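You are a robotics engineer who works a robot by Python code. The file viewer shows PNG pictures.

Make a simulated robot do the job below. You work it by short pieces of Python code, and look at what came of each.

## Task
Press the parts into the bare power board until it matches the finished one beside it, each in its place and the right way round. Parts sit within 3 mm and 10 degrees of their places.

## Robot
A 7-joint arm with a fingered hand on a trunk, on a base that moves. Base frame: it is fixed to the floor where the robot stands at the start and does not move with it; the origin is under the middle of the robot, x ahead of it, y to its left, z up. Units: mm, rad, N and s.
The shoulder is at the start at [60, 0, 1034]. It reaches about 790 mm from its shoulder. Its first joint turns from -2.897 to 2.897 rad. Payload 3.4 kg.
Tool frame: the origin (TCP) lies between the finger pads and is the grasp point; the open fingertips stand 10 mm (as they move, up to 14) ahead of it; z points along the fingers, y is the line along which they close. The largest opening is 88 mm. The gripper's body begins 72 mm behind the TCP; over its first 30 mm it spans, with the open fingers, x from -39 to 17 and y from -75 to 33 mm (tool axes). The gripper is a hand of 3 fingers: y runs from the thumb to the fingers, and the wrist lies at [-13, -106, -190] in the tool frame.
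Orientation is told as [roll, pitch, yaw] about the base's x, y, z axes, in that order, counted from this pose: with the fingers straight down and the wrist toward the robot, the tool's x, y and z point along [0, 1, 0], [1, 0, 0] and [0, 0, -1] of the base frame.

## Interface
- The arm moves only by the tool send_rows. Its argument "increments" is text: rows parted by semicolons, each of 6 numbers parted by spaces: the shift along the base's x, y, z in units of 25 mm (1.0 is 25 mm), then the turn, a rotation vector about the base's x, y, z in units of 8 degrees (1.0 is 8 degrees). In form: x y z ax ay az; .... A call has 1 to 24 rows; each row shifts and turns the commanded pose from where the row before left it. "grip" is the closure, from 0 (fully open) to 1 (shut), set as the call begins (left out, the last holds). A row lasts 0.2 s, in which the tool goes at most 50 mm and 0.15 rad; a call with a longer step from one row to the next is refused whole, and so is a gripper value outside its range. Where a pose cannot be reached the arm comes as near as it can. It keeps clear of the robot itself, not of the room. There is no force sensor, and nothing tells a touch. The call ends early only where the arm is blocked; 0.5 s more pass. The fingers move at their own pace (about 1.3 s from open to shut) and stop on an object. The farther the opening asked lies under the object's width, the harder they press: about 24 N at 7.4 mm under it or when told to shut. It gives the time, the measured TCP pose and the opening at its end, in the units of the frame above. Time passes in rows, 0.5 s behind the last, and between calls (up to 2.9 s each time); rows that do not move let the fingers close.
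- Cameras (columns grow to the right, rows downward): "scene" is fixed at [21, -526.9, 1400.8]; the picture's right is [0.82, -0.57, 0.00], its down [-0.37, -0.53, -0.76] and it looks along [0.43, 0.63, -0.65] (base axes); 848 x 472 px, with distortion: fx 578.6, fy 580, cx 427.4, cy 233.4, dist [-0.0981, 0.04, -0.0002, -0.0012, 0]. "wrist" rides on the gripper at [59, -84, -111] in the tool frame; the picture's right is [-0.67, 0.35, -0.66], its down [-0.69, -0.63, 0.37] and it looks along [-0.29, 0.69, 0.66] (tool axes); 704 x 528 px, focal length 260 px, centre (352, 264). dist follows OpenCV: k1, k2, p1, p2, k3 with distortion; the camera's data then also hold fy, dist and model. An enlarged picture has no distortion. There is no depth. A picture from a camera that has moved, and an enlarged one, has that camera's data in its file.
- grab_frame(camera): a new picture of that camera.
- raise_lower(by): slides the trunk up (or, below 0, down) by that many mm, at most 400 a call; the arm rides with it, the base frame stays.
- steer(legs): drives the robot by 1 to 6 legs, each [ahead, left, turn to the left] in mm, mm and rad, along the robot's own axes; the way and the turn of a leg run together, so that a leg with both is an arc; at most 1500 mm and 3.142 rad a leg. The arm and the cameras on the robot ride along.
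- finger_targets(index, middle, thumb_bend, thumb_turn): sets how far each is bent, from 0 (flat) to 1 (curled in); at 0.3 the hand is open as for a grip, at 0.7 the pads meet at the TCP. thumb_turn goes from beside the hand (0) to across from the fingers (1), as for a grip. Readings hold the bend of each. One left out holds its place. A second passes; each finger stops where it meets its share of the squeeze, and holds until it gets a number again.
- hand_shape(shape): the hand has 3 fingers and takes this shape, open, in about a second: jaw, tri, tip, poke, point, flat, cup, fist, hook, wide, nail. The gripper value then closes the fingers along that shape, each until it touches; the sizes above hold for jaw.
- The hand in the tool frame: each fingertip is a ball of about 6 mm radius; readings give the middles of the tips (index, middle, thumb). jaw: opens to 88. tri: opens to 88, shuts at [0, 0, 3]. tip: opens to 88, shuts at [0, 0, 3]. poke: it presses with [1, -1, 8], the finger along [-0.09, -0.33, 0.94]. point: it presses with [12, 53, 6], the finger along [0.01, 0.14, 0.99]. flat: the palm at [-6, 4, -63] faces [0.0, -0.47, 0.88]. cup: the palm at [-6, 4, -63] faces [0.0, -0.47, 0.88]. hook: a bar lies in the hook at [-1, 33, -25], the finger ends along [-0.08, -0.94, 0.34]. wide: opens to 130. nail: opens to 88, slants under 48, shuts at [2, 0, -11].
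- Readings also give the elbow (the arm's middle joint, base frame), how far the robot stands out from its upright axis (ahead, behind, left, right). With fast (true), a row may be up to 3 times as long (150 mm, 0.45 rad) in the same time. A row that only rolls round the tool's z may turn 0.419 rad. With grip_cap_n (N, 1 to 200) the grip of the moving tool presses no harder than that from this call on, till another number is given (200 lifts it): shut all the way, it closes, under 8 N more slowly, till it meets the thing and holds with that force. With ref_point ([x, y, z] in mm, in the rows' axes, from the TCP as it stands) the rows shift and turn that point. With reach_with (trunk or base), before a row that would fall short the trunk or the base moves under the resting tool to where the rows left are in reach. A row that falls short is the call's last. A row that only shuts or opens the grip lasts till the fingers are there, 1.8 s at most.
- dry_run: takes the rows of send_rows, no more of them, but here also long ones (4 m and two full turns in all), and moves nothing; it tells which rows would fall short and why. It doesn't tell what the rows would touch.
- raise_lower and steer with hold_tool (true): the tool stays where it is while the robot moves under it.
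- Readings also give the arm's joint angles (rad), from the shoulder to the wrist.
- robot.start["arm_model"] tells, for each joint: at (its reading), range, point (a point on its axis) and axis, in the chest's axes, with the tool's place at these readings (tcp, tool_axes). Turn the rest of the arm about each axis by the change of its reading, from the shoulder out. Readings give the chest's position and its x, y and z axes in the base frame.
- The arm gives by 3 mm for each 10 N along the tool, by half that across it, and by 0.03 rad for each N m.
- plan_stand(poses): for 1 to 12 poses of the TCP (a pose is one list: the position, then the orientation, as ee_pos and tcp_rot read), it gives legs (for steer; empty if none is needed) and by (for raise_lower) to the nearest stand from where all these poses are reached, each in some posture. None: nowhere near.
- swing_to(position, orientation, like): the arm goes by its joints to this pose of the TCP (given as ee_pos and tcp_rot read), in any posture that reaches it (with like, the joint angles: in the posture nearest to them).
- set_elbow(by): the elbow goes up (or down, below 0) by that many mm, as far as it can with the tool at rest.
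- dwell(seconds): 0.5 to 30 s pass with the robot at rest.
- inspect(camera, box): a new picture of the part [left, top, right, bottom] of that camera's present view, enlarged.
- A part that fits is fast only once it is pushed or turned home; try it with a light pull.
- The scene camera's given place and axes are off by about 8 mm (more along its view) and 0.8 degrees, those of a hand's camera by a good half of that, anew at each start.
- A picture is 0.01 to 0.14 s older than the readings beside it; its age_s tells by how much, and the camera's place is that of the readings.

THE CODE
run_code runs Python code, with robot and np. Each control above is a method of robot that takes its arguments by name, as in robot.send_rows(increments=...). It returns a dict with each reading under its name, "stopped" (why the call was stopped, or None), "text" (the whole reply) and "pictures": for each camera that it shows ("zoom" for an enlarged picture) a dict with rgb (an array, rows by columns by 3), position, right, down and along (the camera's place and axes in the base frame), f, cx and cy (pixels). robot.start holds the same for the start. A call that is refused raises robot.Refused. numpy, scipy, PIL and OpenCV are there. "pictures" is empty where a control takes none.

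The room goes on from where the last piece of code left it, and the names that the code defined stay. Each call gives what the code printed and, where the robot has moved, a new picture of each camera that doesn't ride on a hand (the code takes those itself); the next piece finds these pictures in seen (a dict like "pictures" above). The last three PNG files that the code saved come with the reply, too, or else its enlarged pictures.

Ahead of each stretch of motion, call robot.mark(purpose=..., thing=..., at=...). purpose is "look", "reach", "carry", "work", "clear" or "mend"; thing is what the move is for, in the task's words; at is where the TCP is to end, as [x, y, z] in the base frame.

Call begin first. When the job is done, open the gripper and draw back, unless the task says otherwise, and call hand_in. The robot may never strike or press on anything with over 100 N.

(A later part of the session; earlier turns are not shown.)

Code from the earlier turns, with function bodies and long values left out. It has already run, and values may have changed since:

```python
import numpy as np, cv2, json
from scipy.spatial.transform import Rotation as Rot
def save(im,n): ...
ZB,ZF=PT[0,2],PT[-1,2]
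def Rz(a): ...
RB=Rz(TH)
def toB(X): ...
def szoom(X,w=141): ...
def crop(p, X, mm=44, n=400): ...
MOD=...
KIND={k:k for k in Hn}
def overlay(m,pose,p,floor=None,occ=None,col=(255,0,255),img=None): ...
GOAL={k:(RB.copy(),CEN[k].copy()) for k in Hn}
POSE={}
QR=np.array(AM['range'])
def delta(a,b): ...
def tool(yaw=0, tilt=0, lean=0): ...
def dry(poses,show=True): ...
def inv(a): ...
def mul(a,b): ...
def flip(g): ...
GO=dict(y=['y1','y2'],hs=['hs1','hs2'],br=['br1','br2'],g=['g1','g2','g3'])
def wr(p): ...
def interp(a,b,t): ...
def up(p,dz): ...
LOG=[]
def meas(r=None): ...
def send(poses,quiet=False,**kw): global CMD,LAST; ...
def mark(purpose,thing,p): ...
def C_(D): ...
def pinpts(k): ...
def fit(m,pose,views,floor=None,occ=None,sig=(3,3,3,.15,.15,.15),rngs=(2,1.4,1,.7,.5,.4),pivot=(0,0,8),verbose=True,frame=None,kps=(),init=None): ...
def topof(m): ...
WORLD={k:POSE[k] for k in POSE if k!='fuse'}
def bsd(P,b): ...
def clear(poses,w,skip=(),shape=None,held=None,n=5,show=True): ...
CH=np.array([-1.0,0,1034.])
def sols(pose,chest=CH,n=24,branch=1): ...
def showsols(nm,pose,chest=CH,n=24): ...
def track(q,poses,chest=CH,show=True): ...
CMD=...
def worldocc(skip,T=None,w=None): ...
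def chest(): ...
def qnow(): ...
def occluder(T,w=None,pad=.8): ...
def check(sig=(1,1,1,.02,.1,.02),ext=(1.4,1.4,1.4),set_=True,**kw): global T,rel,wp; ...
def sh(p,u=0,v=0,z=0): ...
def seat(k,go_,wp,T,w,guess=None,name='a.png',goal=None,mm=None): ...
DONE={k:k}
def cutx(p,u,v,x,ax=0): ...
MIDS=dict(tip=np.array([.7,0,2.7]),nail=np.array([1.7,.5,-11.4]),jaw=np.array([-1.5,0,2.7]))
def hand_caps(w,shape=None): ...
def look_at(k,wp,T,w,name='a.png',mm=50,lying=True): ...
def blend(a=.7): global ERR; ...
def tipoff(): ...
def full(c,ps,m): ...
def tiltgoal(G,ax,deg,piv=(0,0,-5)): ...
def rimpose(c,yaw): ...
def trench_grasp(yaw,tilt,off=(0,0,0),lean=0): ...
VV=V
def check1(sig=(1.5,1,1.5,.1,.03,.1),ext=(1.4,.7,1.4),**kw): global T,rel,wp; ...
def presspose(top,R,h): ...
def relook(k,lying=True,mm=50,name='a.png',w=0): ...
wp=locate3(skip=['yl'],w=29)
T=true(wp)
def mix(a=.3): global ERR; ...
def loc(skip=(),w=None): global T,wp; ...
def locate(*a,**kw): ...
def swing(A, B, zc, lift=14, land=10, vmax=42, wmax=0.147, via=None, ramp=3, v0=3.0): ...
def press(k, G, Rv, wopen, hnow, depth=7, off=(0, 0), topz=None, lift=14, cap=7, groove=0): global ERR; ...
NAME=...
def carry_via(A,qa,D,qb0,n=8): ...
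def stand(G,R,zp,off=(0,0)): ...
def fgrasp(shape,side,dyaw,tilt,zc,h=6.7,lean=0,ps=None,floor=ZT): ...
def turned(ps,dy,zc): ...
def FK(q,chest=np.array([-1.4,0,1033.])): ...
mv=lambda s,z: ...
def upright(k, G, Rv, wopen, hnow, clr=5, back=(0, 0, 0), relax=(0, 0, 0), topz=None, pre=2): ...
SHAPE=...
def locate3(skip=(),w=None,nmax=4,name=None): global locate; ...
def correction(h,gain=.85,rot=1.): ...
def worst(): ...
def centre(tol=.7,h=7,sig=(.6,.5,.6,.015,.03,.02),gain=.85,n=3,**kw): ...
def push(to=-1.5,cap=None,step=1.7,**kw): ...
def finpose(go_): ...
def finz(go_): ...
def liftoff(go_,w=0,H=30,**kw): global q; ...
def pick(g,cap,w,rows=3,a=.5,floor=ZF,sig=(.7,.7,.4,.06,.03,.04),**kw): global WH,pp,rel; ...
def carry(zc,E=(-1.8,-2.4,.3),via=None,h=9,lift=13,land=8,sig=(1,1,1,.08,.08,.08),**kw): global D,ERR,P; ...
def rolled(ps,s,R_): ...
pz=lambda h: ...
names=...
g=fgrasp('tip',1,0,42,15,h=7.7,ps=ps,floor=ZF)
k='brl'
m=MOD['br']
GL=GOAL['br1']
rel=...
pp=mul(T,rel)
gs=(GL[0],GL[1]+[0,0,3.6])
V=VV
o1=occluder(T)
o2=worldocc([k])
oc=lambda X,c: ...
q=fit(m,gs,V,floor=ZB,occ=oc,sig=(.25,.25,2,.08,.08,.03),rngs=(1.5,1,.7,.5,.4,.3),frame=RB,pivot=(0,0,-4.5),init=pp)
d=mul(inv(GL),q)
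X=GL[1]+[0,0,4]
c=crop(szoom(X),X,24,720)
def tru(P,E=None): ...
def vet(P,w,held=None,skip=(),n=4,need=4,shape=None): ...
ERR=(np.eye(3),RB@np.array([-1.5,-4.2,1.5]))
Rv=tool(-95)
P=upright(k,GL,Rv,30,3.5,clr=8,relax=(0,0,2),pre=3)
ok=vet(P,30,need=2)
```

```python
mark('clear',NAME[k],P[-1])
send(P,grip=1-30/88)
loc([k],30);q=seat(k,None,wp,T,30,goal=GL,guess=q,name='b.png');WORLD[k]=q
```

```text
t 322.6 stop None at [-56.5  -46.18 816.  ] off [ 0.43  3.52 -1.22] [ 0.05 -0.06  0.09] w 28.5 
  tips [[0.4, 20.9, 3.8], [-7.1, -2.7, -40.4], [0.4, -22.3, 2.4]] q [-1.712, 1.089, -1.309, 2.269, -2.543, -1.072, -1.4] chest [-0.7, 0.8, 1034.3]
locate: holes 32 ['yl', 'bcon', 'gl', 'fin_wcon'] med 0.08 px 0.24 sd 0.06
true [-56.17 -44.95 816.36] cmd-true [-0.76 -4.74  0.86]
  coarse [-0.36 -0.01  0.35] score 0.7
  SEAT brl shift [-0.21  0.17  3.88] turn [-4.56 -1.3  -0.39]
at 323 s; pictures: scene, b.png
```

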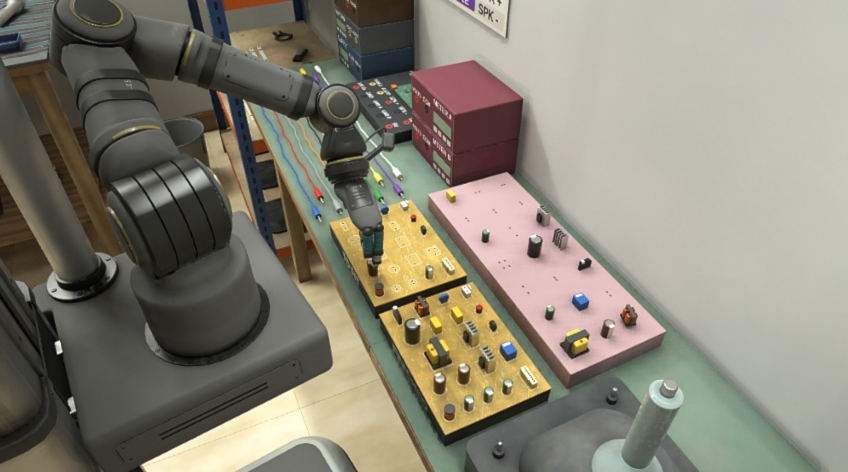

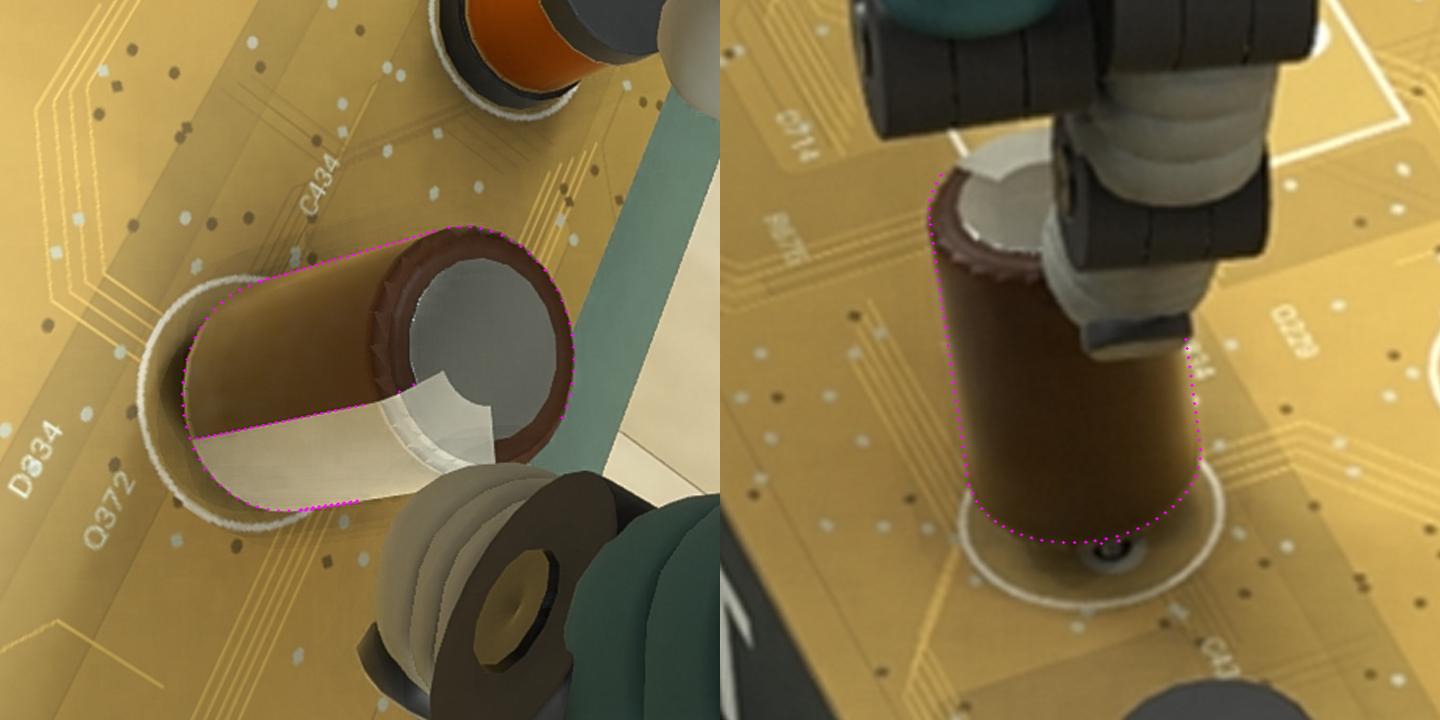

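```python
mix(.5)
mark('reach',NAME[k],stand(GL,Rv,25+5.1+3.9))
LAST=robot.hand_shape(shape='jaw');SHAPE='jaw';MID=MIDS['jaw']
send([CMD],grip=1-9/88,grip_cap_n=30)
top=q[1]+q[0][:,2]*25;print('top off',(top-GL[1])@RB)
A=C_(stand((GL[0],np.r_[top[:2],GL[1][2]]),Rv,25+3.9+5.1+3.5,off=(-.5,0)));A=sh(A,0,-.4,0)
send([interp(CMD,A,t) for t in(.2,.5,.8,1)],grip=1,grip_cap_n=10)
loc([k],0);print(((T[1]+T[0]@MID)-GL[1])@RB)
q=seat(k,None,wp,T,0,goal=GL,guess=q,name='b.png')
```

```text
t 326.1 stop None at [-56.49 -46.28 815.9 ] off [ 0.45  3.42 -1.32] [ 0.05 -0.06  0.09] w 9.2 
  tips [[5.3, 10.4, 3.2], [-9.2, 11.1, 4.1], [0.2, -9.6, 1.8]] q [-1.712, 1.091, -1.307, 2.269, -2.543, -1.07, -1.4] chest [-0.7, 0.8, 1034.3]
top off [-0.77  2.16 28.79]
t 327.3 stop None at [-53.22 -43.85 808.5 ] off [ 1.13  3.34 -2.8 ] [ 0.07 -0.26  0.11] w 0.0 
  tips [[5.0, 4.5, 4.1], [-8.7, 0.7, 3.4], [-1.0, -1.1, 2.1]] q [-1.691, 1.103, -1.281, 2.253, -2.529, -1.061, -1.395] chest [-0.7, 0.8, 1034.3]
locate: holes 31 ['yl', 'bcon', 'gl', 'fin_wcon'] med 0.08 px 0.25 sd 0.05
true [-53.31 -42.83 809.32] cmd-true [-1.04 -4.36  1.98]
[-0.06  2.86 36.1 ]
  coarse [-0.01 -0.01  0.  ] score 0.69
  SEAT brl shift [-0.15  0.23  3.93] turn [-3.7  -2.64 -0.66]
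at 327 s; pictures: scene, b.png
```

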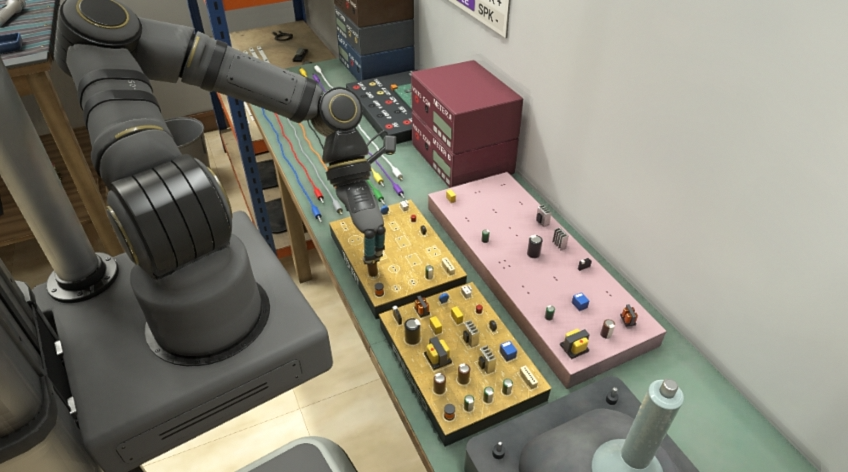

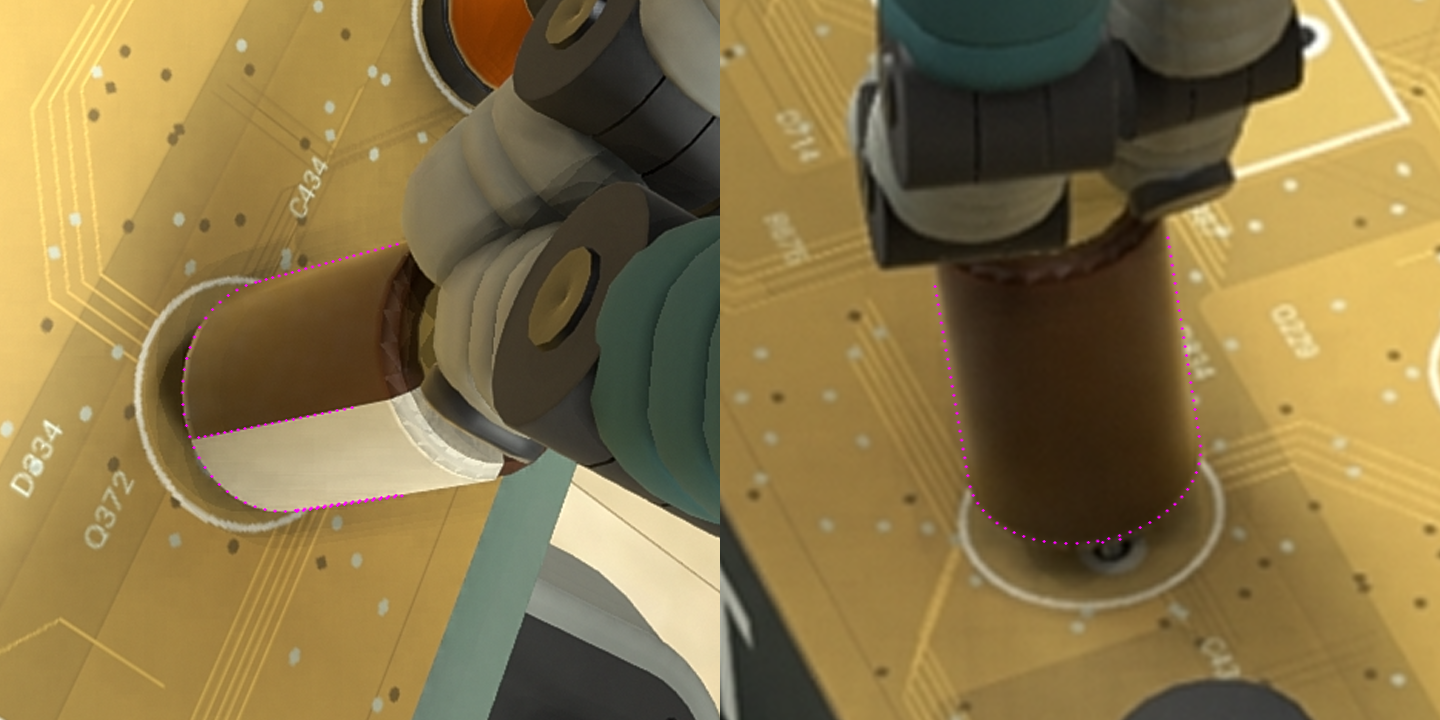

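```python
mark('work',NAME[k],stand(GL,Rv,30.1))
A=CMD
send([sh(A,-.3,-1.0,-1.5),sh(A,-.2,-1.6,-3.5),sh(A,0,-2.2,-5.8),sh(A,.1,-2.6,-8.2),sh(A,.2,-2.8,-10.6),sh(A,.2,-2.8,-13)])
loc([k],0);print(((T[1]+T[0]@MID)-GL[1])@RB)
q=seat(k,None,wp,T,0,goal=GL,guess=up(GL,1),name='b.png')
```

```text
t 329.0 stop None at [-53.62 -48.46 803.7 ] off [0.53 1.53 5.4 ] [ 0.29 -0.45  0.23] w 0.0 
  tips [[6.0, 3.5, 3.7], [-8.8, 1.5, 2.3], [0.3, -0.7, 1.9]] q [-1.676, 1.107, -1.26, 2.257, -2.517, -1.035, -1.398] chest [-1.4, 1.0, 1034.5]
locate: holes 34 ['yl', 'bcon', 'gl', 'fin_wcon'] med 0.08 px 0.26 sd 0.05
true [-52.42 -45.67 803.41] cmd-true [-1.73 -4.32 -5.1 ]
[ 0.84  0.02 30.18]
  coarse [-0.01 -0.01 -2.1 ] score 0.71
  SEAT brl shift [0.14 0.04 0.03] turn [ 0.77 -0.3  -0.63]
at 329 s; pictures: scene, b.png
```

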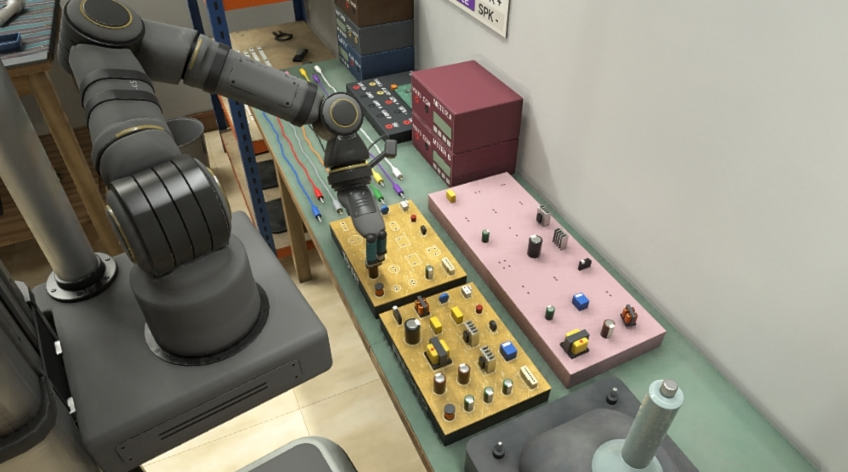

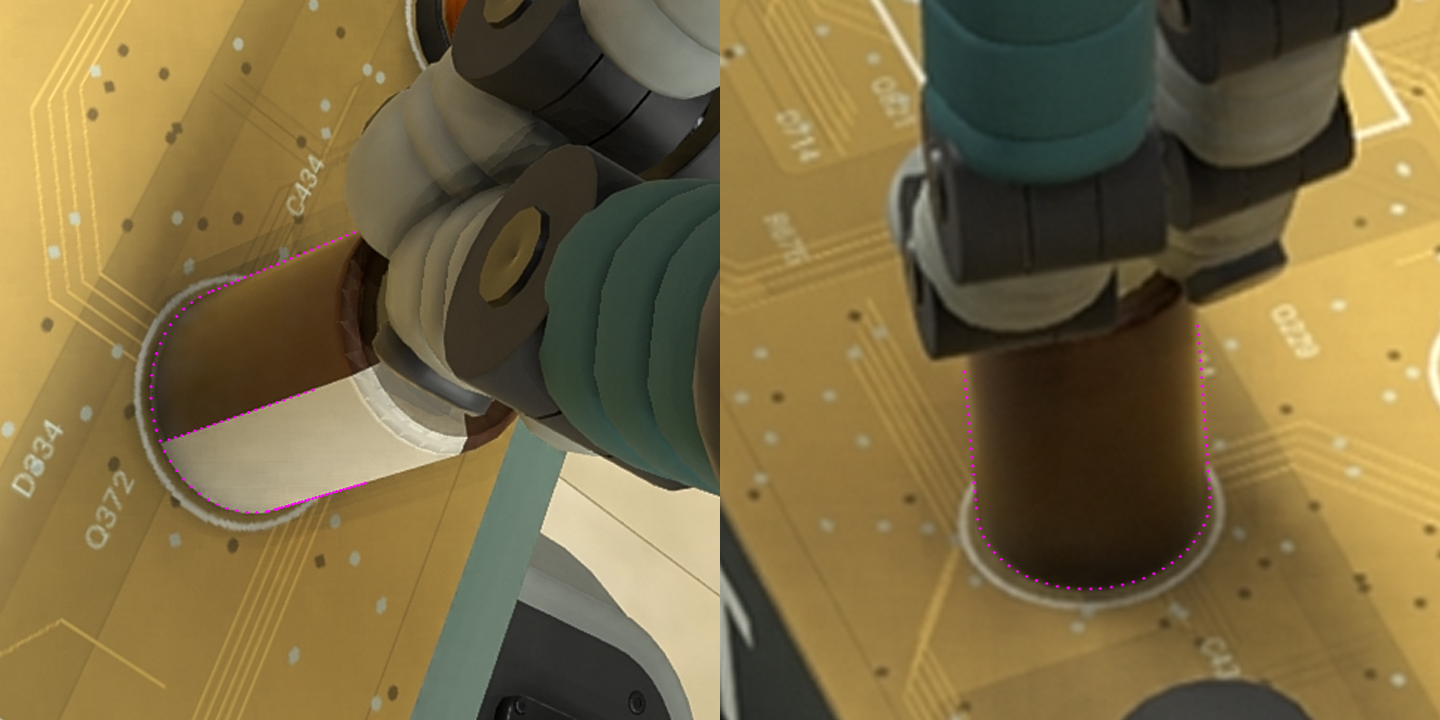

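```python
liftoff('br1',0,H=28)
for n in('y','rect','hs','big','g','relay','trafo','choke'):
    print(n,[{a:(np.round(b,1).tolist() if not isinstance(b,str) else b) for a,b in p.items() if a not in('draw','pin','r')} for p in MOD[n] if p['t']!='line' and not p.get('pin')], pinpts([a for a in KIND if KIND[a]==n][0]).tolist())
print({a:toB(WORLD[a][1]).round(1).tolist() for a in DONE.values()})
print(QR)
```

```text
locate: holes 41 ['yl', 'bcon', 'gl', 'fin_wcon'] med 0.08 px 0.25 sd 0.05
true [-53.   -44.94 824.  ] cmd-true [-1.15 -5.05  2.3 ]
  coarse [-0.01 -0.01 -0.35] score 0.8
  SEAT brl shift [ 0.06  0.01 -0.34] turn [ 0.57 -0.55 -0.54]
  finished board reads -0.17 seated
y [{'t': 'box', 'lo': [-5.0, -10.0, 0.0], 'hi': [5.0, 10.0, 16.0]}] [[0.0, 7.5, -6.0], [0.0, -7.5, -6.0]]
rect [{'t': 'box', 'lo': [-2.4, -11.0, 0.0], 'hi': [2.4, 11.0, 12.7]}, {'t': 'box', 'lo': [-2.4, -6.0, 12.7], 'hi': [2.4, 11.0, 18.0]}] [[0.0, 7.5, -6.0], [0.0, -7.5, -6.0]]
hs [{'t': 'box', 'lo': [-1.5, -12.0, 0.0], 'hi': [1.5, 12.0, 28.0]}, {'t': 'box', 'lo': [-6.0, -5.0, 5.0], 'hi': [-1.5, 5.0, 20.0]}, {'t': 'box', 'lo': [1.5, -12.0, 0.0], 'hi': [10.4, -10.6, 28.0]}, {'t': 'box', 'lo': [1.5, -6.4, 0.0], 'hi': [10.4, -5.0, 28.0]}, {'t': 'box', 'lo': [1.5, -0.7, 0.0], 'hi': [10.4, 0.7, 28.0]}, {'t': 'box', 'lo': [1.5, 5.0, 0.0], 'hi': [10.4, 6.4, 28.0]}, {'t': 'box', 'lo': [1.5, 10.6, 0.0], 'hi': [10.4, 12.0, 28.0]}] [[0.0, 9.0, -6.0], [0.0, -9.0, -6.0]]
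big [{'t': 'cyl', 'c': [0.0, 0.0, 0.0], 'ax': [0.0, 0.0, 1.0], 'R': 11, 'h': 32}] [[5.0, 0.0, -6.0], [-5.0, 0.0, -6.0]]
g [{'t': 'cyl', 'c': [0.0, 0.0, 0.0], 'ax': [0.0, 0.0, 1.0], 'R': 6.2, 'h': 20}] [[0.0, 2.75, -6.0], [0.0, -2.75, -6.0]]
relay [{'t': 'box', 'lo': [-8.0, -9.5, 0.0], 'hi': [8.0, 10.5, 16.0]}] [[5.0, 6.5, -6.0], [-5.0, 6.5, -6.0], [0.0, -6.5, -6.0]]
trafo [{'t': 'box', 'lo': [-14.0, -15.2, 0.0], 'hi': [14.0, 15.2, 5.0]}, {'t': 'box', 'lo': [-5.5, -16.3, 5.0], 'hi': [5.5, 16.3, 27.0]}, {'t': 'box', 'lo': [-13.0, -10.3, 5.0], 'hi': [13.0, 10.3, 25.0]}] [[11.0, 6.0, -6.0], [11.0, -6.0, -6.0], [-11.0, 11.0, -6.0], [-11.0, -11.0, -6.0]]
choke [{'t': 'box', 'lo': [-8.0, -11.0, 0.0], 'hi': [8.0, 11.0, 3.5]}, {'t': 'box', 'lo': [-2.5, -12.0, 3.5], 'hi': [2.5, 12.0, 21.7]}, {'t': 'box', 'lo': [-7.8, 1.5, 3.5], 'hi': [7.8, 9.5, 19.0]}, {'t': 'box', 'lo': [-7.8, -9.5, 3.5], 'hi': [7.8, -1.5, 19.0]}] [[5.0, 7.0, -6.0], [5.0, -7.0, -6.0], [-5.0, 7.0, -6.0], [-5.0, -7.0, -6.0]]
{'ind': [-60.6, -85.1, 770.3], 'ntc': [58.2, 12.5, 770.2], 'yl': [-15.0, 47.0, 770.3], 'gl': [22.3, -85.4, 770.0], 'fuse': [57.3, 50.5, 770.4], 'bcon': [57.2, -82.1, 770.5], 'bdisc': [19.3, 89.2, 770.6], 'wcon': [56.0, 88.4, 770.4], 'brl': [-54.7, -45.5, 770.2]}
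[[-2.86  2.86]
 [-1.47  2.06]
 [-2.57  2.57]
 [ 0.03  2.57]
 [-2.86  2.86]
 [-2.01  2.01]
 [-3.    3.  ]]
at 336 s; pictures: scene, b.png
```

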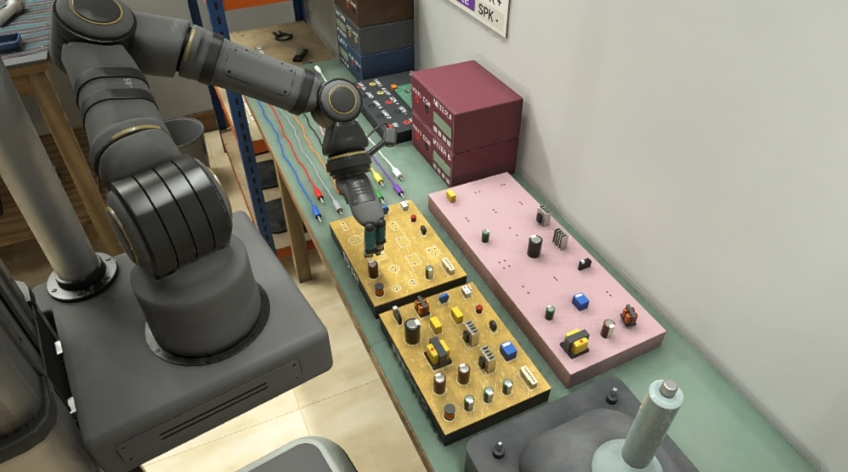

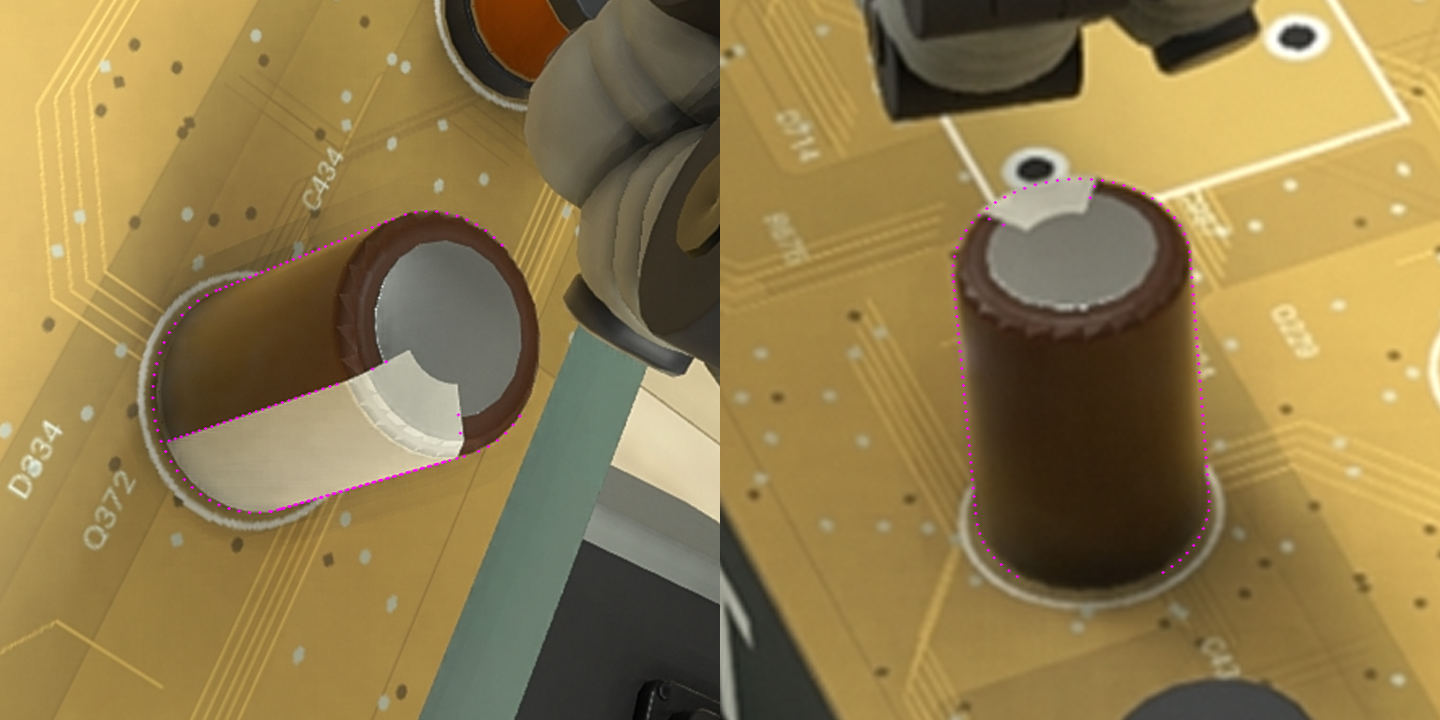

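```python
OPEN={'y2':'ya','g2':'ga','g1':'gb','relay':'relay','rect':'rect','choke':'choke','br2':'bra','trafo':'trafo','hs1':'hsa','hs2':'hsb','big':'big'}
ZP={'y':10,'g':13,'relay':10,'rect':10.5,'choke':13,'br':17,'trafo':17,'hs':19,'big':22}
def width(kind,yaw):
    a=abs(np.sin(np.radians(yaw)))>.7
    return {'y':(10,20),'g':(12.5,12.5),'relay':(16,20),'rect':(4.8,22),'choke':(15.6,24),'br':(16,16),'trafo':(26,32.6),'hs':(16.4,24),'big':(22,22)}[kind][int(a)]
def jrel(kind,yaw,tilt=0,lean=0,zp=None,off=(0,0),c=(0,0)):
    R=RB.T@tool(yaw,tilt,lean);X=np.array([c[0],c[1],ZP[kind] if zp is None else zp],float)
    return inv((R,X-R@(MIDS['jaw']+np.array([off[0],off[1],0]))))
def wd(p,ch=CH): return np.linalg.norm(wr(p)-ch-[60.9,0,0])
def q6nom(p,ch=CH):
    # angle between forearm and hand for the elbow-up posture
    s=sols(p,ch,6)
    if not s: return None
    b=max(s,key=lambda x:x[2][2]);return b
W0=dict(WORLD)
def survey(go_,k,yaws,tilts=(0,),flip_=False):
    global WORLD
    kind=KIND[k];src=flip(POSE[k]) if flip_ else POSE[k]
    for yaw in yaws:
        for tl in tilts:
            r_=jrel(kind,yaw,tl,c=(2.2,0) if kind=='hs' else (0,0));w=width(kind,yaw);gp=mul(src,inv(r_));dp=mul(GOAL[go_],inv(r_))
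            WORLD=dict(W0);cp=clear(gp,w+12,skip=(k,'foam'),show=False,n=1)[0]
            for a in OPEN: WORLD[a+'_']=GOAL[a];KIND[a+'_']=KIND[a]
            cd=[(a,b[0]) for a,b in clear(dp,w+10,skip=(go_+'_','board'),show=False,n=5) if b[0]<6]
            WORLD=dict(W0);py=np.degrees(np.arctan2(*(gp[0][:,1]@RB)[[1,0]]))
            print(f'{go_:6s}{k:6s} place {yaw:5d} tilt {tl:4d} pick {py:5.0f} d {wd(gp):4.0f} {wd(dp):4.0f} pickclr',cp[0],cp[1][:2],'place',cd)
survey('y2','ya',(0,-90),(0,-20,20))
survey('relay','relay',(0,-90,90),(0,))
survey('rect','rect',(0,-90,180),(0,-20,20))
survey('choke','choke',(0,-90,90),(0,-20,20))
survey('trafo','trafo',(0,-90),(0,-20,20))
survey('hs1','hsa',(0,-90),(0,-20,20))
survey('hs2','hsb',(-90,90),(0,-20,20))
survey('big','big',(-60,-90,-120),(0,))
survey('g2','ga',(-50,-70,-90,-110),(0,))
survey('g1','gb',(-60,-90,-120,60,90,120),(0,))
survey('br2','bra',(-60,-90,-120,60,90,120),(0,))
```

```text
y2    ya     place     0 tilt    0 pick     0 d  387  281 pickclr bench (38.3, 'f') place [('yl', 4.4)]
y2    ya     place     0 tilt  -20 pick     0 d  363  250 pickclr bench (36.7, 'f') place [('yl', 4.4)]
y2    ya     place     0 tilt   20 pick     0 d  425  327 pickclr meter (16.9, 'f') place [('yl', 3.7)]
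y2    ya     place   -90 tilt    0 pick   -90 d  530  427 pickclr meter (-29.2, 'b') place [('hs1_', -5.2), ('bdisc', 4.3)]
y2    ya     place   -90 tilt  -20 pick   -90 d  481  385 pickclr meter (-10.3, 'b') place [('hs1_', -5.4), ('bdisc', 4.0)]
y2    ya     place   -90 tilt   20 pick   -90 d  585  478 pickclr meter (-50.4, 'b') place [('hs1_', -5.3), ('bdisc', 4.4)]
relay relay  place     0 tilt    0 pick     0 d  409  267 pickclr gb (15.1, 'f') place [('hs2_', -5.3)]
relay relay  place   -90 tilt    0 pick   -90 d  486  401 pickclr bra (16.1, 'f') place [('bcon', 3.0)]
relay relay  place    90 tilt    0 pick    90 d  551  369 pickclr bra (16.6, 'f') place [('bcon', 2.8)]
rect  rect   place     0 tilt    0 pick    90 d  583  255 pickclr wall (11.6, 'b') place [('choke_', 4.4)]
rect  rect   place     0 tilt  -20 pick    90 d  647  211 pickclr wall (-53.6, 'b') place [('choke_', 3.2)]
rect  rect   place     0 tilt   20 pick    90 d  520  313 pickclr hsb (13.5, 'f') place [('choke_', 3.7)]
rect  rect   place   -90 tilt    0 pick     0 d  450  403 pickclr wall (31.3, 'f') place [('big_', -7.2)]
rect  rect   place   -90 tilt  -20 pick     0 d  464  372 pickclr wall (31.4, 'f') place [('big_', -6.1)]
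rect  rect   place   -90 tilt   20 pick     0 d  447  445 pickclr wall (31.4, 'f') place [('big_', -5.9)]
rect  rect   place   180 tilt    0 pick   -90 d  543  421 pickclr wall (-11.4, 'b') place [('choke_', 5.6)]
rect  rect   place   180 tilt  -20 pick   -90 d  481  462 pickclr hsb (16.4, 'f') place [('choke_', 5.1)]
rect  rect   place   180 tilt   20 pick   -90 d  610  390 pickclr wall (-47.5, 'b') place [('choke_', 4.5)]
choke choke  place     0 tilt    0 pick   -19 d  453  277 pickclr bra (8.4, 'f') place [('bdisc', 4.6)]
choke choke  place     0 tilt  -20 pick   -19 d  460  236 pickclr bra (5.1, 'f') place [('bdisc', 5.5)]
choke choke  place     0 tilt   20 pick   -19 d  459  331 pickclr bra (10.8, 'f') place [('bdisc', 3.8)]
choke choke  place   -90 tilt    0 pick  -109 d  560  425 pickclr wall (-20.6, 'b') place [('yl', -0.8)]
choke choke  place   -90 tilt  -20 pick  -109 d  499  390 pickclr bra (14.5, 'f') place [('yl', 0.3), ('big_', 0.4)]
choke choke  place   -90 tilt   20 pick  -109 d  625  471 pickclr wall (-55.3, 'b') place [('yl', -2.1)]
choke choke  place    90 tilt    0 pick    71 d  577  318 pickclr bra (22.2, 'f') place [('yl', -1.1)]
choke choke  place    90 tilt  -20 pick    71 d  643  381 pickclr wall (1.3, 'b') place [('yl', -0.9)]
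choke choke  place    90 tilt   20 pick    71 d  513  260 pickclr bra (18.9, 'f') place [('yl', -1.1)]
trafo trafo  place     0 tilt    0 pick    90 d  530  205 pickclr press (20.4, 'f') place []
trafo trafo  place     0 tilt  -20 pick    90 d  588  180 pickclr press (20.0, 'f') place []
trafo trafo  place     0 tilt   20 pick    90 d  476  252 pickclr column (14.4, 'b') place []
trafo trafo  place   -90 tilt    0 pick     0 d  382  350 pickclr bra (8.1, 'f') place [('br2_', 1.4), ('big_', 3.9), ('brl', 4.0)]
trafo trafo  place   -90 tilt  -20 pick     0 d  419  310 pickclr bra (7.8, 'f') place [('big_', -0.9), ('brl', 0.2), ('br2_', 4.2)]
trafo trafo  place   -90 tilt   20 pick     0 d  356  402 pickclr bra (8.1, 'f') place [('br2_', -1.5)]
hs1   hsa    place     0 tilt    0 pick     0 d  452  252 pickclr wall (30.5, 'f') place []
hs1   hsa    place     0 tilt  -20 pick     0 d  449  230 pickclr wall (30.6, 'f') place []
hs1   hsa    place     0 tilt   20 pick     0 d  467  293 pickclr wall (30.5, 'f') place []
hs1   hsa    place   -90 tilt    0 pick   -90 d  572  396 pickclr wall (-13.6, 'b') place [('hs2_', 0.9), ('y2_', 4.7)]
hs1   hsa    place   -90 tilt  -20 pick   -90 d  513  350 pickclr hsb (11.6, 'f') place [('hs2_', 1.6), ('y2_', 4.9)]
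hs1   hsa    place   -90 tilt   20 pick   -90 d  636  450 pickclr wall (-49.7, 'b') place [('hs2_', 1.3), ('y2_', 4.3)]
hs2   hsb    place   -90 tilt    0 pick    90 d  567  366 pickclr hsa (13.1, 'f') place [('hs1_', 1.7)]
hs2   hsb    place   -90 tilt  -20 pick    90 d  632  317 pickclr wall (-51.4, 'b') place [('hs1_', 1.7)]
hs2   hsb    place   -90 tilt   20 pick    90 d  502  424 pickclr hsa (13.8, 'f') place [('hs1_', 1.2)]
hs2   hsb    place    90 tilt    0 pick   -90 d  551  330 pickclr wall (-9.2, 'b') place [('hs1_', 0.9)]
hs2   hsb    place    90 tilt  -20 pick   -90 d  490  397 pickclr hsa (14.1, 'f') place [('hs1_', -0.2)]
hs2   hsb    place    90 tilt   20 pick   -90 d  616  266 pickclr wall (-45.3, 'b') place [('hs1_', 1.8)]
big   big    place   -60 tilt    0 pick    30 d  412  325 pickclr hsb (10.2, 'f') place [('trafo_', 0.6)]
big   big    place   -90 tilt    0 pick     0 d  390  371 pickclr hsb (10.0, 'f') place [('trafo_', 0.7)]
big   big    place  -120 tilt    0 pick   -30 d  403  402 pickclr hsb (10.7, 'f') place []
g2    ga     place   -50 tilt    0 pick    40 d  368  254 pickclr bench (41.3, 'f') place [('gl', 2.4), ('br2_', 5.4)]
g2    ga     place   -70 tilt    0 pick    20 d  348  290 pickclr bench (41.3, 'f') place [('br2_', 3.3)]
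g2    ga     place   -90 tilt    0 pick     0 d  343  325 pickclr big (40.1, 'f') place []
g2    ga     place  -110 tilt    0 pick   -20 d  355  356 pickclr big (33.1, 'f') place [('hs2_', 5.9)]
g1    gb     place   -60 tilt    0 pick   120 d  540  248 pickclr trafo (19.1, 'f') place [('brl', 5.7), ('g2_', 5.9)]
g1    gb     place   -90 tilt    0 pick    90 d  501  301 pickclr trafo (16.2, 'f') place [('br2_', 5.1)]
g1    gb     place  -120 tilt    0 pick    60 d  448  344 pickclr trafo (20.9, 'f') place [('ind', 3.5), ('br2_', 4.8)]
g1    gb     place    60 tilt    0 pick  -120 d  485  234 pickclr trafo (15.7, 'f') place [('br2_', 1.9), ('g2_', 4.8)]
g1    gb     place    90 tilt    0 pick   -90 d  431  288 pickclr trafo (15.3, 'f') place [('br2_', 1.6), ('brl', 5.9)]
g1    gb     place   120 tilt    0 pick   -60 d  380  335 pickclr trafo (15.2, 'f') place [('ind', 4.1), ('brl', 5.8)]
br2   bra    place   -60 tilt    0 pick   120 d  614  281 pickclr wall (15.1, 'b') place [('trafo_', -0.1)]
br2   bra    place   -90 tilt    0 pick    90 d  577  333 pickclr relay (22.1, 'f') place [('trafo_', 4.7)]
br2   bra    place  -120 tilt    0 pick    60 d  526  374 pickclr choke (11.5, 'f') place []
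br2   bra    place    60 tilt    0 pick  -120 d  544  242 pickclr wall (7.8, 'b') place [('hs2_', 5.4)]
br2   bra    place    90 tilt    0 pick   -90 d  489  295 pickclr relay (23.0, 'f') place [('trafo_', -2.1)]
br2   bra    place   120 tilt    0 pick   -60 d  442  345 pickclr choke (13.6, 'f') place [('trafo_', -2.1)]
at 336 s; pictures: none, as the robot has not moved
```

```python
def simul(k,go_,r_,src=None,zc=835,hov=22,q_=None,A=None,verbose=True):
    gp=mul(src or POSE[k],inv(r_));dp=mul(up(GOAL[go_],9),inv(r_));q_=qnow() if q_ is None else q_
    P1=swing(A or CMD,up(gp,hov),zc,lift=0,land=6);Q1=track(q_,P1+[gp],chest(),show=False)
    P2=swing(gp,dp,zc,lift=13,land=8);Q2=track(Q1[-1],P2,chest(),show=False)
    o=[]
    for Q,qs in((Q1,q_),(Q2,Q1[-1])):
        Qa=np.vstack([qs,Q]);o.append(f'rows {len(Q)} end {Q[-1].round(2)} travel {np.abs(np.diff(Qa,axis=0)).sum():.1f} maxstep {np.abs(np.diff(Qa,axis=0)).max():.2f} min|q6| {np.abs(Q[:,5]).min():.2f} margin {np.minimum(Q-QR[:,0],QR[:,1]-Q).min():.2f}')
    if verbose: print('   ',o[0]);print('   ',o[1])
    return Q2[-1],dp
for tl in(-15,0,10,20,25):
    print(tl);simul('ya','y2',jrel('y',0,tl))
import re
print([ (r['clock'],r['joint angles']) for c,r in LOG if abs(r['joint angles'][5])<.3][:20])
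```

```text
-15
    rows 18 end [-0.23  0.63  0.02  2.01 -2.86  0.19 -2.96] travel 9.5 maxstep 0.32 min|q6| 0.02 margin 0.00
    rows 11 end [-0.32  0.39  0.04  2.49 -2.83  0.43 -2.88] travel 1.6 maxstep 0.16 min|q6| 0.16 margin 0.00
0
    rows 18 end [-0.9   0.77 -0.62  1.91 -2.72 -0.04 -2.86] travel 7.4 maxstep 0.31 min|q6| 0.04 margin 0.12
    rows 11 end [-1.35  0.58 -0.83  2.38 -2.66  0.13 -2.77] travel 2.0 maxstep 0.16 min|q6| 0.01 margin 0.14
10
    rows 18 end [-1.15  0.96 -0.87  1.83 -2.65 -0.22 -2.82] travel 6.4 maxstep 0.31 min|q6| 0.22 margin 0.16
    rows 11 end [-1.61  0.81 -1.03  2.3  -2.59 -0.1  -2.74] travel 1.8 maxstep 0.16 min|q6| 0.10 margin 0.17
20
    rows 18 end [-1.29  1.16 -1.04  1.73 -2.6  -0.41 -2.8 ] travel 5.7 maxstep 0.31 min|q6| 0.41 margin 0.17
    rows 11 end [-1.74  1.04 -1.13  2.19 -2.56 -0.32 -2.72] travel 1.7 maxstep 0.15 min|q6| 0.32 margin 0.19
25
    rows 18 end [-1.34  1.27 -1.1   1.67 -2.58 -0.5  -2.79] travel 5.5 maxstep 0.31 min|q6| 0.50 margin 0.18
    rows 11 end [-1.77  1.15 -1.16  2.14 -2.54 -0.42 -2.72] travel 1.6 maxstep 0.15 min|q6| 0.42 margin 0.19
[(3.8, [-2.189, -0.759, -2.459, 1.766, 0.003, 0.262, -0.817]), (4.9, [-2.203, -0.874, -2.48, 1.745, -0.031, 0.192, -0.838]), (5.5, [-2.21, -0.874, -2.491, 1.751, -0.037, 0.176, -0.838]), (7.1, [-2.21, -0.873, -2.491, 1.752, -0.037, 0.176, -0.838]), (8.7, [-2.18, -0.782, -2.454, 1.773, -0.023, 0.241, -0.808]), (34.2, [1.211, 0.438, 0.904, 2.36, -0.661, -0.099, -0.136]), (288.8, [0.311, 0.867, -0.15, 1.517, 1.136, 0.267, -1.255]), (290.4, [0.311, 0.869, -0.148, 1.517, 1.136, 0.267, -1.257]), (294.9, [-0.937, 0.552, -0.414, 2.171, 1.583, -0.241, -0.782]), (295.6, [-0.99, 0.571, -0.461, 2.201, 1.26, -0.244, -0.483]), (297.1, [-0.956, 0.592, -0.424, 2.197, 1.19, -0.264, -0.414]),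 (300.0, [-1.028, 0.62, -0.564, 2.138, 1.421, -0.115, -0.656]), (301.6, [-0.977, 0.52, -0.501, 2.149, 1.763, -0.187, -1.063])]
at 336 s; pictures: none, as the robot has not moved
```

```python
def yvia(A,B,sgn):
    # two in-between orientations that make the turn go round the given way about z
    dR=B[0]@A[0].T;ya,yb=[np.arctan2(*(X[0][:,1]@RB)[[1,0]]) for X in(A,B)];d=(yb-ya)%(2*np.pi);d=d if sgn>0 else d-2*np.pi
    Bz=(Rz(-d)@B[0],B[1]);return [Rz(d*t)@interp(A,Bz,t)[0] for t in(.25,.5,.75)]
def sim2(k,go_,r_,q_,A,s1=None,s2=None,zc=838,hov=25,src=None):
    gp=mul(src or POSE[k],inv(r_));dp=mul(up(GOAL[go_],9),inv(r_));H=up(gp,hov)
    P1=swing(A,H,zc,lift=0,land=6,via=yvia(A,H,s1) if s1 else None);Q1=track(q_,P1+[gp],chest(),show=False)
    P2=swing(gp,dp,zc,lift=13,land=8,via=yvia(gp,dp,s2) if s2 else None);Q2=track(Q1[-1],P2,chest(),show=False)
    print(go_)
    for Q,qs in((Q1,q_),(Q2,Q1[-1])):
        Qa=np.vstack([qs,Q]);print(f'    rows {len(Q)} end {Q[-1].round(2)} travel {np.abs(np.diff(Qa,axis=0)).sum():.1f} maxstep {np.abs(np.diff(Qa,axis=0)).max():.2f} min|q6| {np.abs(Q[:,5]).min():.2f} margin {np.minimum(Q-QR[:,0],QR[:,1]-Q).min():.2f}')
    return Q2[-1],up(dp,25)
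qq,AA=qnow(),CMD
for kk,gg,rr,s1,s2 in[('rect','rect',jrel('rect',180,-20),None,None),('gb','g1',jrel('g',-100,0),None,-1),('ga','g2',jrel('g',-95,0),None,None),('ya','y2',jrel('y',0,10),None,None),('relay','relay',jrel('relay',0,10),None,None),('choke','choke',jrel('choke',0,10),None,None),('trafo','trafo',jrel('trafo',-90,0),None,None),('bra','br2',jrel('br',-120,0),None,-1),('hsb','hs2',jrel('hs',-90,15),None,-1),('hsa','hs1',jrel('hs',0,15),None,None),('big','big',jrel('big',-120,0),None,None)]:
    qq,AA=sim2(kk,gg,rr,qq,AA,s1,s2)
```

```text
Traceback (most recent call last):
  File "code42", line 5, in track
    q,e=IK(p,q,chest,it=40);Q.append(q);worst=max(worst,e)
        ~~^^^^^^^^^^^^^^^^^
  File "code19", line 8, in IK
    R,t,P,A=FK(q,chest);e=np.r_[(pose[1]-t)/200,Rot.from_matrix(pose[0]@R.T).as_rotvec()]
            ~~^^^^^^^^^
  File "code156", line 5, in FK
    P.append(R@AP[i]+t+chest);A.append(R@AA[i]);Ri=rod(AA[i],q[i]-Q0START[i]);t=t+R@(AP[i]-Ri@AP[i]);R=R@Ri
                                                   ~~~^^^^^^^^^^^^^^^^^^^^^^^
  File "code18", line 10, in rod
    K=np.array([[0,-a[2],a[1]],[a[2],0,-a[0]],[-a[1],a[0],0]]);return np.eye(3)+np.sin(t)*K+(1-np.cos(t))*K@K
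ValueError: setting an array element with a sequence. The requested array has an inhomogeneous shape after 2 dimensions. The detected shape was (3, 3) + inhomogeneous part.
at 336 s; pictures: none, as the robot has not moved
```

```python
am=robot.start['arm_model']
AA=np.array(am['axis'],float);AA/=np.linalg.norm(AA,axis=1)[:,None]
R_,t_,_,_=FK(qnow(),chest());print(t_-meas()[1],np.degrees(Rot.from_matrix(R_@meas()[0].T).magnitude()))
import builtins,types
used=set()
for n_,f_ in list(globals().items()):
    if isinstance(f_,types.FunctionType):
        def names(c):
            s=set(c.co_names)
            for x in c.co_consts:
                if isinstance(x,types.CodeType): s|=names(x)
            return s
        used|={a for a in names(f_.__code__) if a in globals() and not callable(globals()[a]) and not isinstance(globals()[a],types.ModuleType)}
print(sorted(used))
def simall(seq):
    q_,A_=qnow(),CMD
    for kk,gg,rr,s1,s2 in seq: q_,A_=sim2(kk,gg,rr,q_,A_,s1,s2)
simall([('rect','rect',jrel('rect',180,-20),None,None),('gb','g1',jrel('g',-100,0),None,-1),('ga','g2',jrel('g',-95,0),None,None),('ya','y2',jrel('y',0,10),None,None),('relay','relay',jrel('relay',0,10),None,None),('choke','choke',jrel('choke',0,10),None,None),('trafo','trafo',jrel('trafo',-90,0),None,None),('bra','br2',jrel('br',-120,0),None,-1),('hsb','hs2',jrel('hs',-90,15),None,-1),('hsa','hs1',jrel('hs',0,15),None,None),('big','big',jrel('big',-120,0),None,None)])
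```

```text
[-0.12 -1.15 -0.28] 0.16352703032905458
['A', 'AA', 'AP', 'AX7', 'BC', 'BR', 'CEN', 'CMD', 'D', 'DF', 'DONE', 'EM', 'ENV', 'ERR', 'FZ', 'GL', 'GOAL', 'HID', 'Hn', 'KIND', 'LAST', 'LOG', 'LV', 'MAP', 'MID', 'MIDS', 'MOD', 'NAME', 'NF', 'NH', 'OB', 'OPEN', 'OS', 'OW', 'P', 'PL', 'POSE', 'PT', 'PTS0', 'Q0START', 'QR', 'R0', 'RB', 'Rv', 'SHAPE', 'T', 'TC0', 'TCAM', 'TH', 'TIP_S', 'TIP_W', 'TR0', 'VIEWS', 'VV', 'W0', 'WH', 'WORLD', 'WR', 'ZB', 'ZF', 'ZP', 'ZT', 'c_', 'cen', 'ds', 'dw', 'k', 'pitch', 'pp', 'q', 'r_', 'rel', 'rng', 'robot', 's_', 'shape', 'tl', 'top', 'wp', 'x', 'yv']
rect
    rows 14 end [-0.74  1.64 -1.42  1.41 -2.06 -0.87 -1.74] travel 4.4 maxstep 0.31 min|q6| 0.87 margin 0.30
    rows 20 end [-1.19  1.16 -0.92  1.53 -2.3  -1.7   0.28] travel 5.5 maxstep 0.23 min|q6| 0.87 margin 0.22
g1
    rows 19 end [ 0.11  1.1  -0.77  1.38 -1.84 -1.48  0.67] travel 3.8 maxstep 0.11 min|q6| 1.48 margin 0.27
    rows 31 end [-1.39  0.92 -1.1   2.24  0.37  0.9   1.92] travel 11.6 maxstep 0.25 min|q6| 0.03 margin 0.01
g2
    rows 18 end [-0.57  0.62 -0.54  2.11 -0.29 -0.12  0.76] travel 5.7 maxstep 0.16 min|q6| 0.00 margin 0.31
    rows 20 end [-1.35  0.98 -1.12  2.17  0.4   0.88  1.79] travel 5.3 maxstep 0.17 min|q6| 0.01 margin 0.34
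y2
    rows 18 end [-1.05  0.87 -0.74  1.83 -0.06  0.2   0.79] travel 4.2 maxstep 0.12 min|q6| 0.20 margin 0.39
    rows 11 end [-1.56  0.76 -0.98  2.3  -0.05  0.08  0.97] travel 2.1 maxstep 0.18 min|q6| 0.08 margin 0.26
relay
    rows 15 end [ 0.27  0.69 -0.13  1.85 -0.69 -0.08  0.46] travel 6.5 maxstep 0.31 min|q6| 0.00 margin 0.22
    rows 15 end [-1.23  0.66 -0.94  2.39 -0.11 -0.13  0.73] travel 4.8 maxstep 0.35 min|q6| 0.02 margin 0.17
choke
    rows 14 end [ 0.2   0.84 -0.27  1.57 -0.35  0.11  0.44] travel 5.1 maxstep 0.24 min|q6| 0.01 margin 0.17
    rows 20 end [-1.77  0.78 -1.02  2.3  -0.04  0.2   1.1 ] travel 6.0 maxstep 0.24 min|q6| 0.02 margin 0.20
trafo
    rows 16 end [ 0.23  0.69 -0.49  1.94 -1.41 -0.52  1.2 ] travel 8.7 maxstep 0.39 min|q6| 0.02 margin 0.06
    rows 20 end [-1.53  0.92 -1.05  2.09  0.33  1.    2.01] travel 9.3 maxstep 0.42 min|q6| 0.03 margin 0.15
br2
    rows 24 end [ 0.43  1.13 -0.48  1.08 -1.98 -1.29  1.06] travel 12.8 maxstep 0.38 min|q6| 0.00 margin 0.12
    rows 31 end [-1.27  1.   -1.06  1.98  0.48  1.21  2.16] travel 12.2 maxstep 0.33 min|q6| 0.03 margin 0.21
hs2
    rows 24 end [-0.15  1.21 -0.84  1.17  1.57  1.36  3.  ] travel 7.3 maxstep 0.21 min|q6| 1.31 margin 0.00
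    rows 31 end [-0.55  1.4  -1.04  0.75  2.86 -2.01  3.  ] travel 14.6 maxstep 1.23 min|q6| 0.04 margin 0.00
hs1
    rows 17 end [-0.52  0.96 -0.59  1.46  2.86 -0.3   3.  ] travel 4.4 maxstep 0.21 min|q6| 0.30 margin 0.00
    rows 15 end [-1.6   0.8  -1.12  2.24  2.86 -0.25  3.  ] travel 3.1 maxstep 0.21 min|q6| 0.25 margin 0.00
big
    rows 12 end [-0.56  0.86 -0.75  1.64  2.86 -0.4   3.  ] travel 3.1 maxstep 0.19 min|q6| 0.30 margin 0.00
    rows 20 end [ 2.86  0.86 -2.25  0.03  2.15 -2.01 -3.  ] travel 27.7 maxstep 3.63 min|q6| 0.41 margin 0.00
at 336 s; pictures: none, as the robot has not moved
```

```python
def approach(kk,go_,r0,w,s1=None,zc=838,clr=5,lift=0,src=None,E=(-1.8,-2.6,.3),run=True,need=6):
    global k,m,GL,REL0,WO,ERR,P,g,GO
    k=kk;m=MOD[KIND[k]];GL=GOAL[go_];GO=go_;REL0=r0;WO=w
    if src is not None: POSE[k]=src;WORLD[k]=src
    g=mul(POSE[k],inv(r0));zp=(inv(r0)[0]@MID+inv(r0)[1])[2];ERR=(np.eye(3),RB@np.array(E))
    H=C_(up(g,topof(m)-zp+8+clr));P=swing(CMD,H,zc,lift=lift,land=6,via=yvia(CMD,H,s1) if s1 else None)
    ok=vet(P,w,need=need)
    if ok and run:
        mark('reach',NAME[k],g);send(P,grip=1-w/88,grip_cap_n=30);relook()
    return ok
def relook(**kw):
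    global q,g
    loc([k],WO);q=look_at(k,wp,T,WO,lying=False,mm=max(topof(m)+26,46),**kw);d=mul(inv(POSE[k]),q);print('  moved',d[1],np.degrees(Rot.from_matrix(d[0]).as_rotvec()),'at',toB(q[1]))
    g=mul(q,inv(REL0));clear([up(g,18),g],WO,n=4)
r0=jrel('rect',180,-20,zp=11.5,c=(0,1))
print('tips in part',(np.array([[5,8.4,2.7],[-9,8.4,2.7],[0,-8.4,2.7]])-r0[1])@r0[0])
approach('rect','rect',r0,20,run=False)
```

```text
tips in part [[-8.4  -5.11 13.72]
 [-8.4   8.05  8.93]
 [ 8.4  -0.41 12.01]]
  clear [('rect', (10.9, 'f', 12)), ('foam', (22.8, 'f', 12)), ('big', (23.5, 'f', 7)), ('hsb', (24.7, 'f', 12))]
   end [-0.76  1.6  -1.45  1.44 -2.07 -0.89 -1.78] margins [1.11 0.46 1.06 0.3  0.55 0.74 1.15] err 0.0 maxstep 0.13
  rows 13 max step 41.1 0.045 ok
at 339 s; pictures: scene
```

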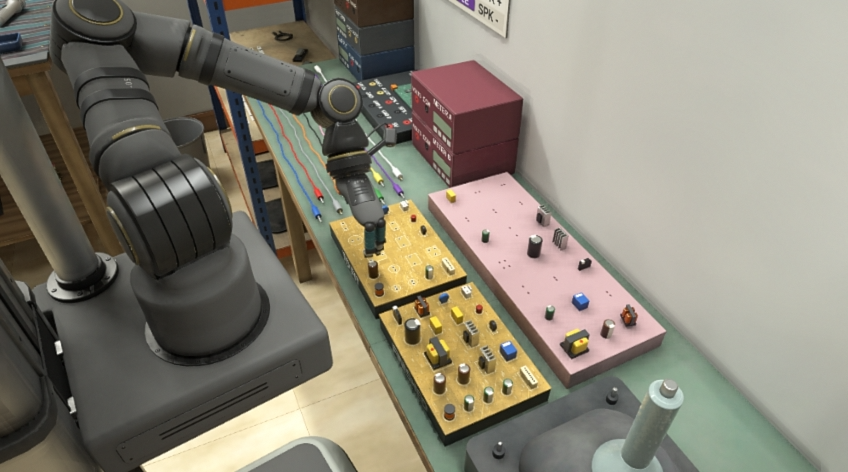

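```python
approach('rect','rect',r0,20)
Xf=finpose('rect')[1]+[0,0,9];c2=crop(szoom(Xf),Xf,46,720);save(overlay(m,finpose('rect'),c2,ZB,None),'c.png')
```

```text
clear [('rect', (10.9, 'f', 12)), ('foam', (22.8, 'f', 12)), ('big', (23.5, 'f', 7)), ('hsb', (24.7, 'f', 12))]
   end [-0.76  1.6  -1.45  1.44 -2.07 -0.89 -1.78] margins [1.11 0.46 1.06 0.3  0.55 0.74 1.15] err 0.0 maxstep 0.13
  rows 13 max step 41.1 0.045 ok
t 344.4 stop None at [ 248.33 -177.9   809.3 ] off [ 0.4   2.04 -0.46] [-0.17 -0.05  0.14] w 20.3 
  tips [[4.9, 15.9, 2.6], [-10.2, 15.4, 3.7], [-0.5, -16.2, 1.9]] q [-0.709, 1.401, -1.236, 1.436, -2.405, -0.747, -1.62] chest [0.6, 2.2, 1034.8]
locate: few holes 0
locate: holes 0 ['hsb', 'big', 'choke'] med 0.06 px None sd 0.35
true [ 249.33 -176.96  808.13] cmd-true [-1.39 -2.98  1.64]
  fit shift [0.03 0.03 0.23] turn [ 0.28 -0.   -0.44] med 0.1 n 165 sd [0.06 0.06 0.1 ] [0.47 0.48 0.41] kp []
  moved [ 0.07 -0.02  0.23] [ 0.04 -0.28 -0.44] at [ 250.27 -177.27  775.64]
  clear [('foam', (3.5, 'f', 1)), ('rect', (6.2, 'f', 1)), ('hsb', (16.1, 'f', 1)), ('relay', (32.4, 'f', 1))]
at 344 s; pictures: scene, a.png, c.png
```

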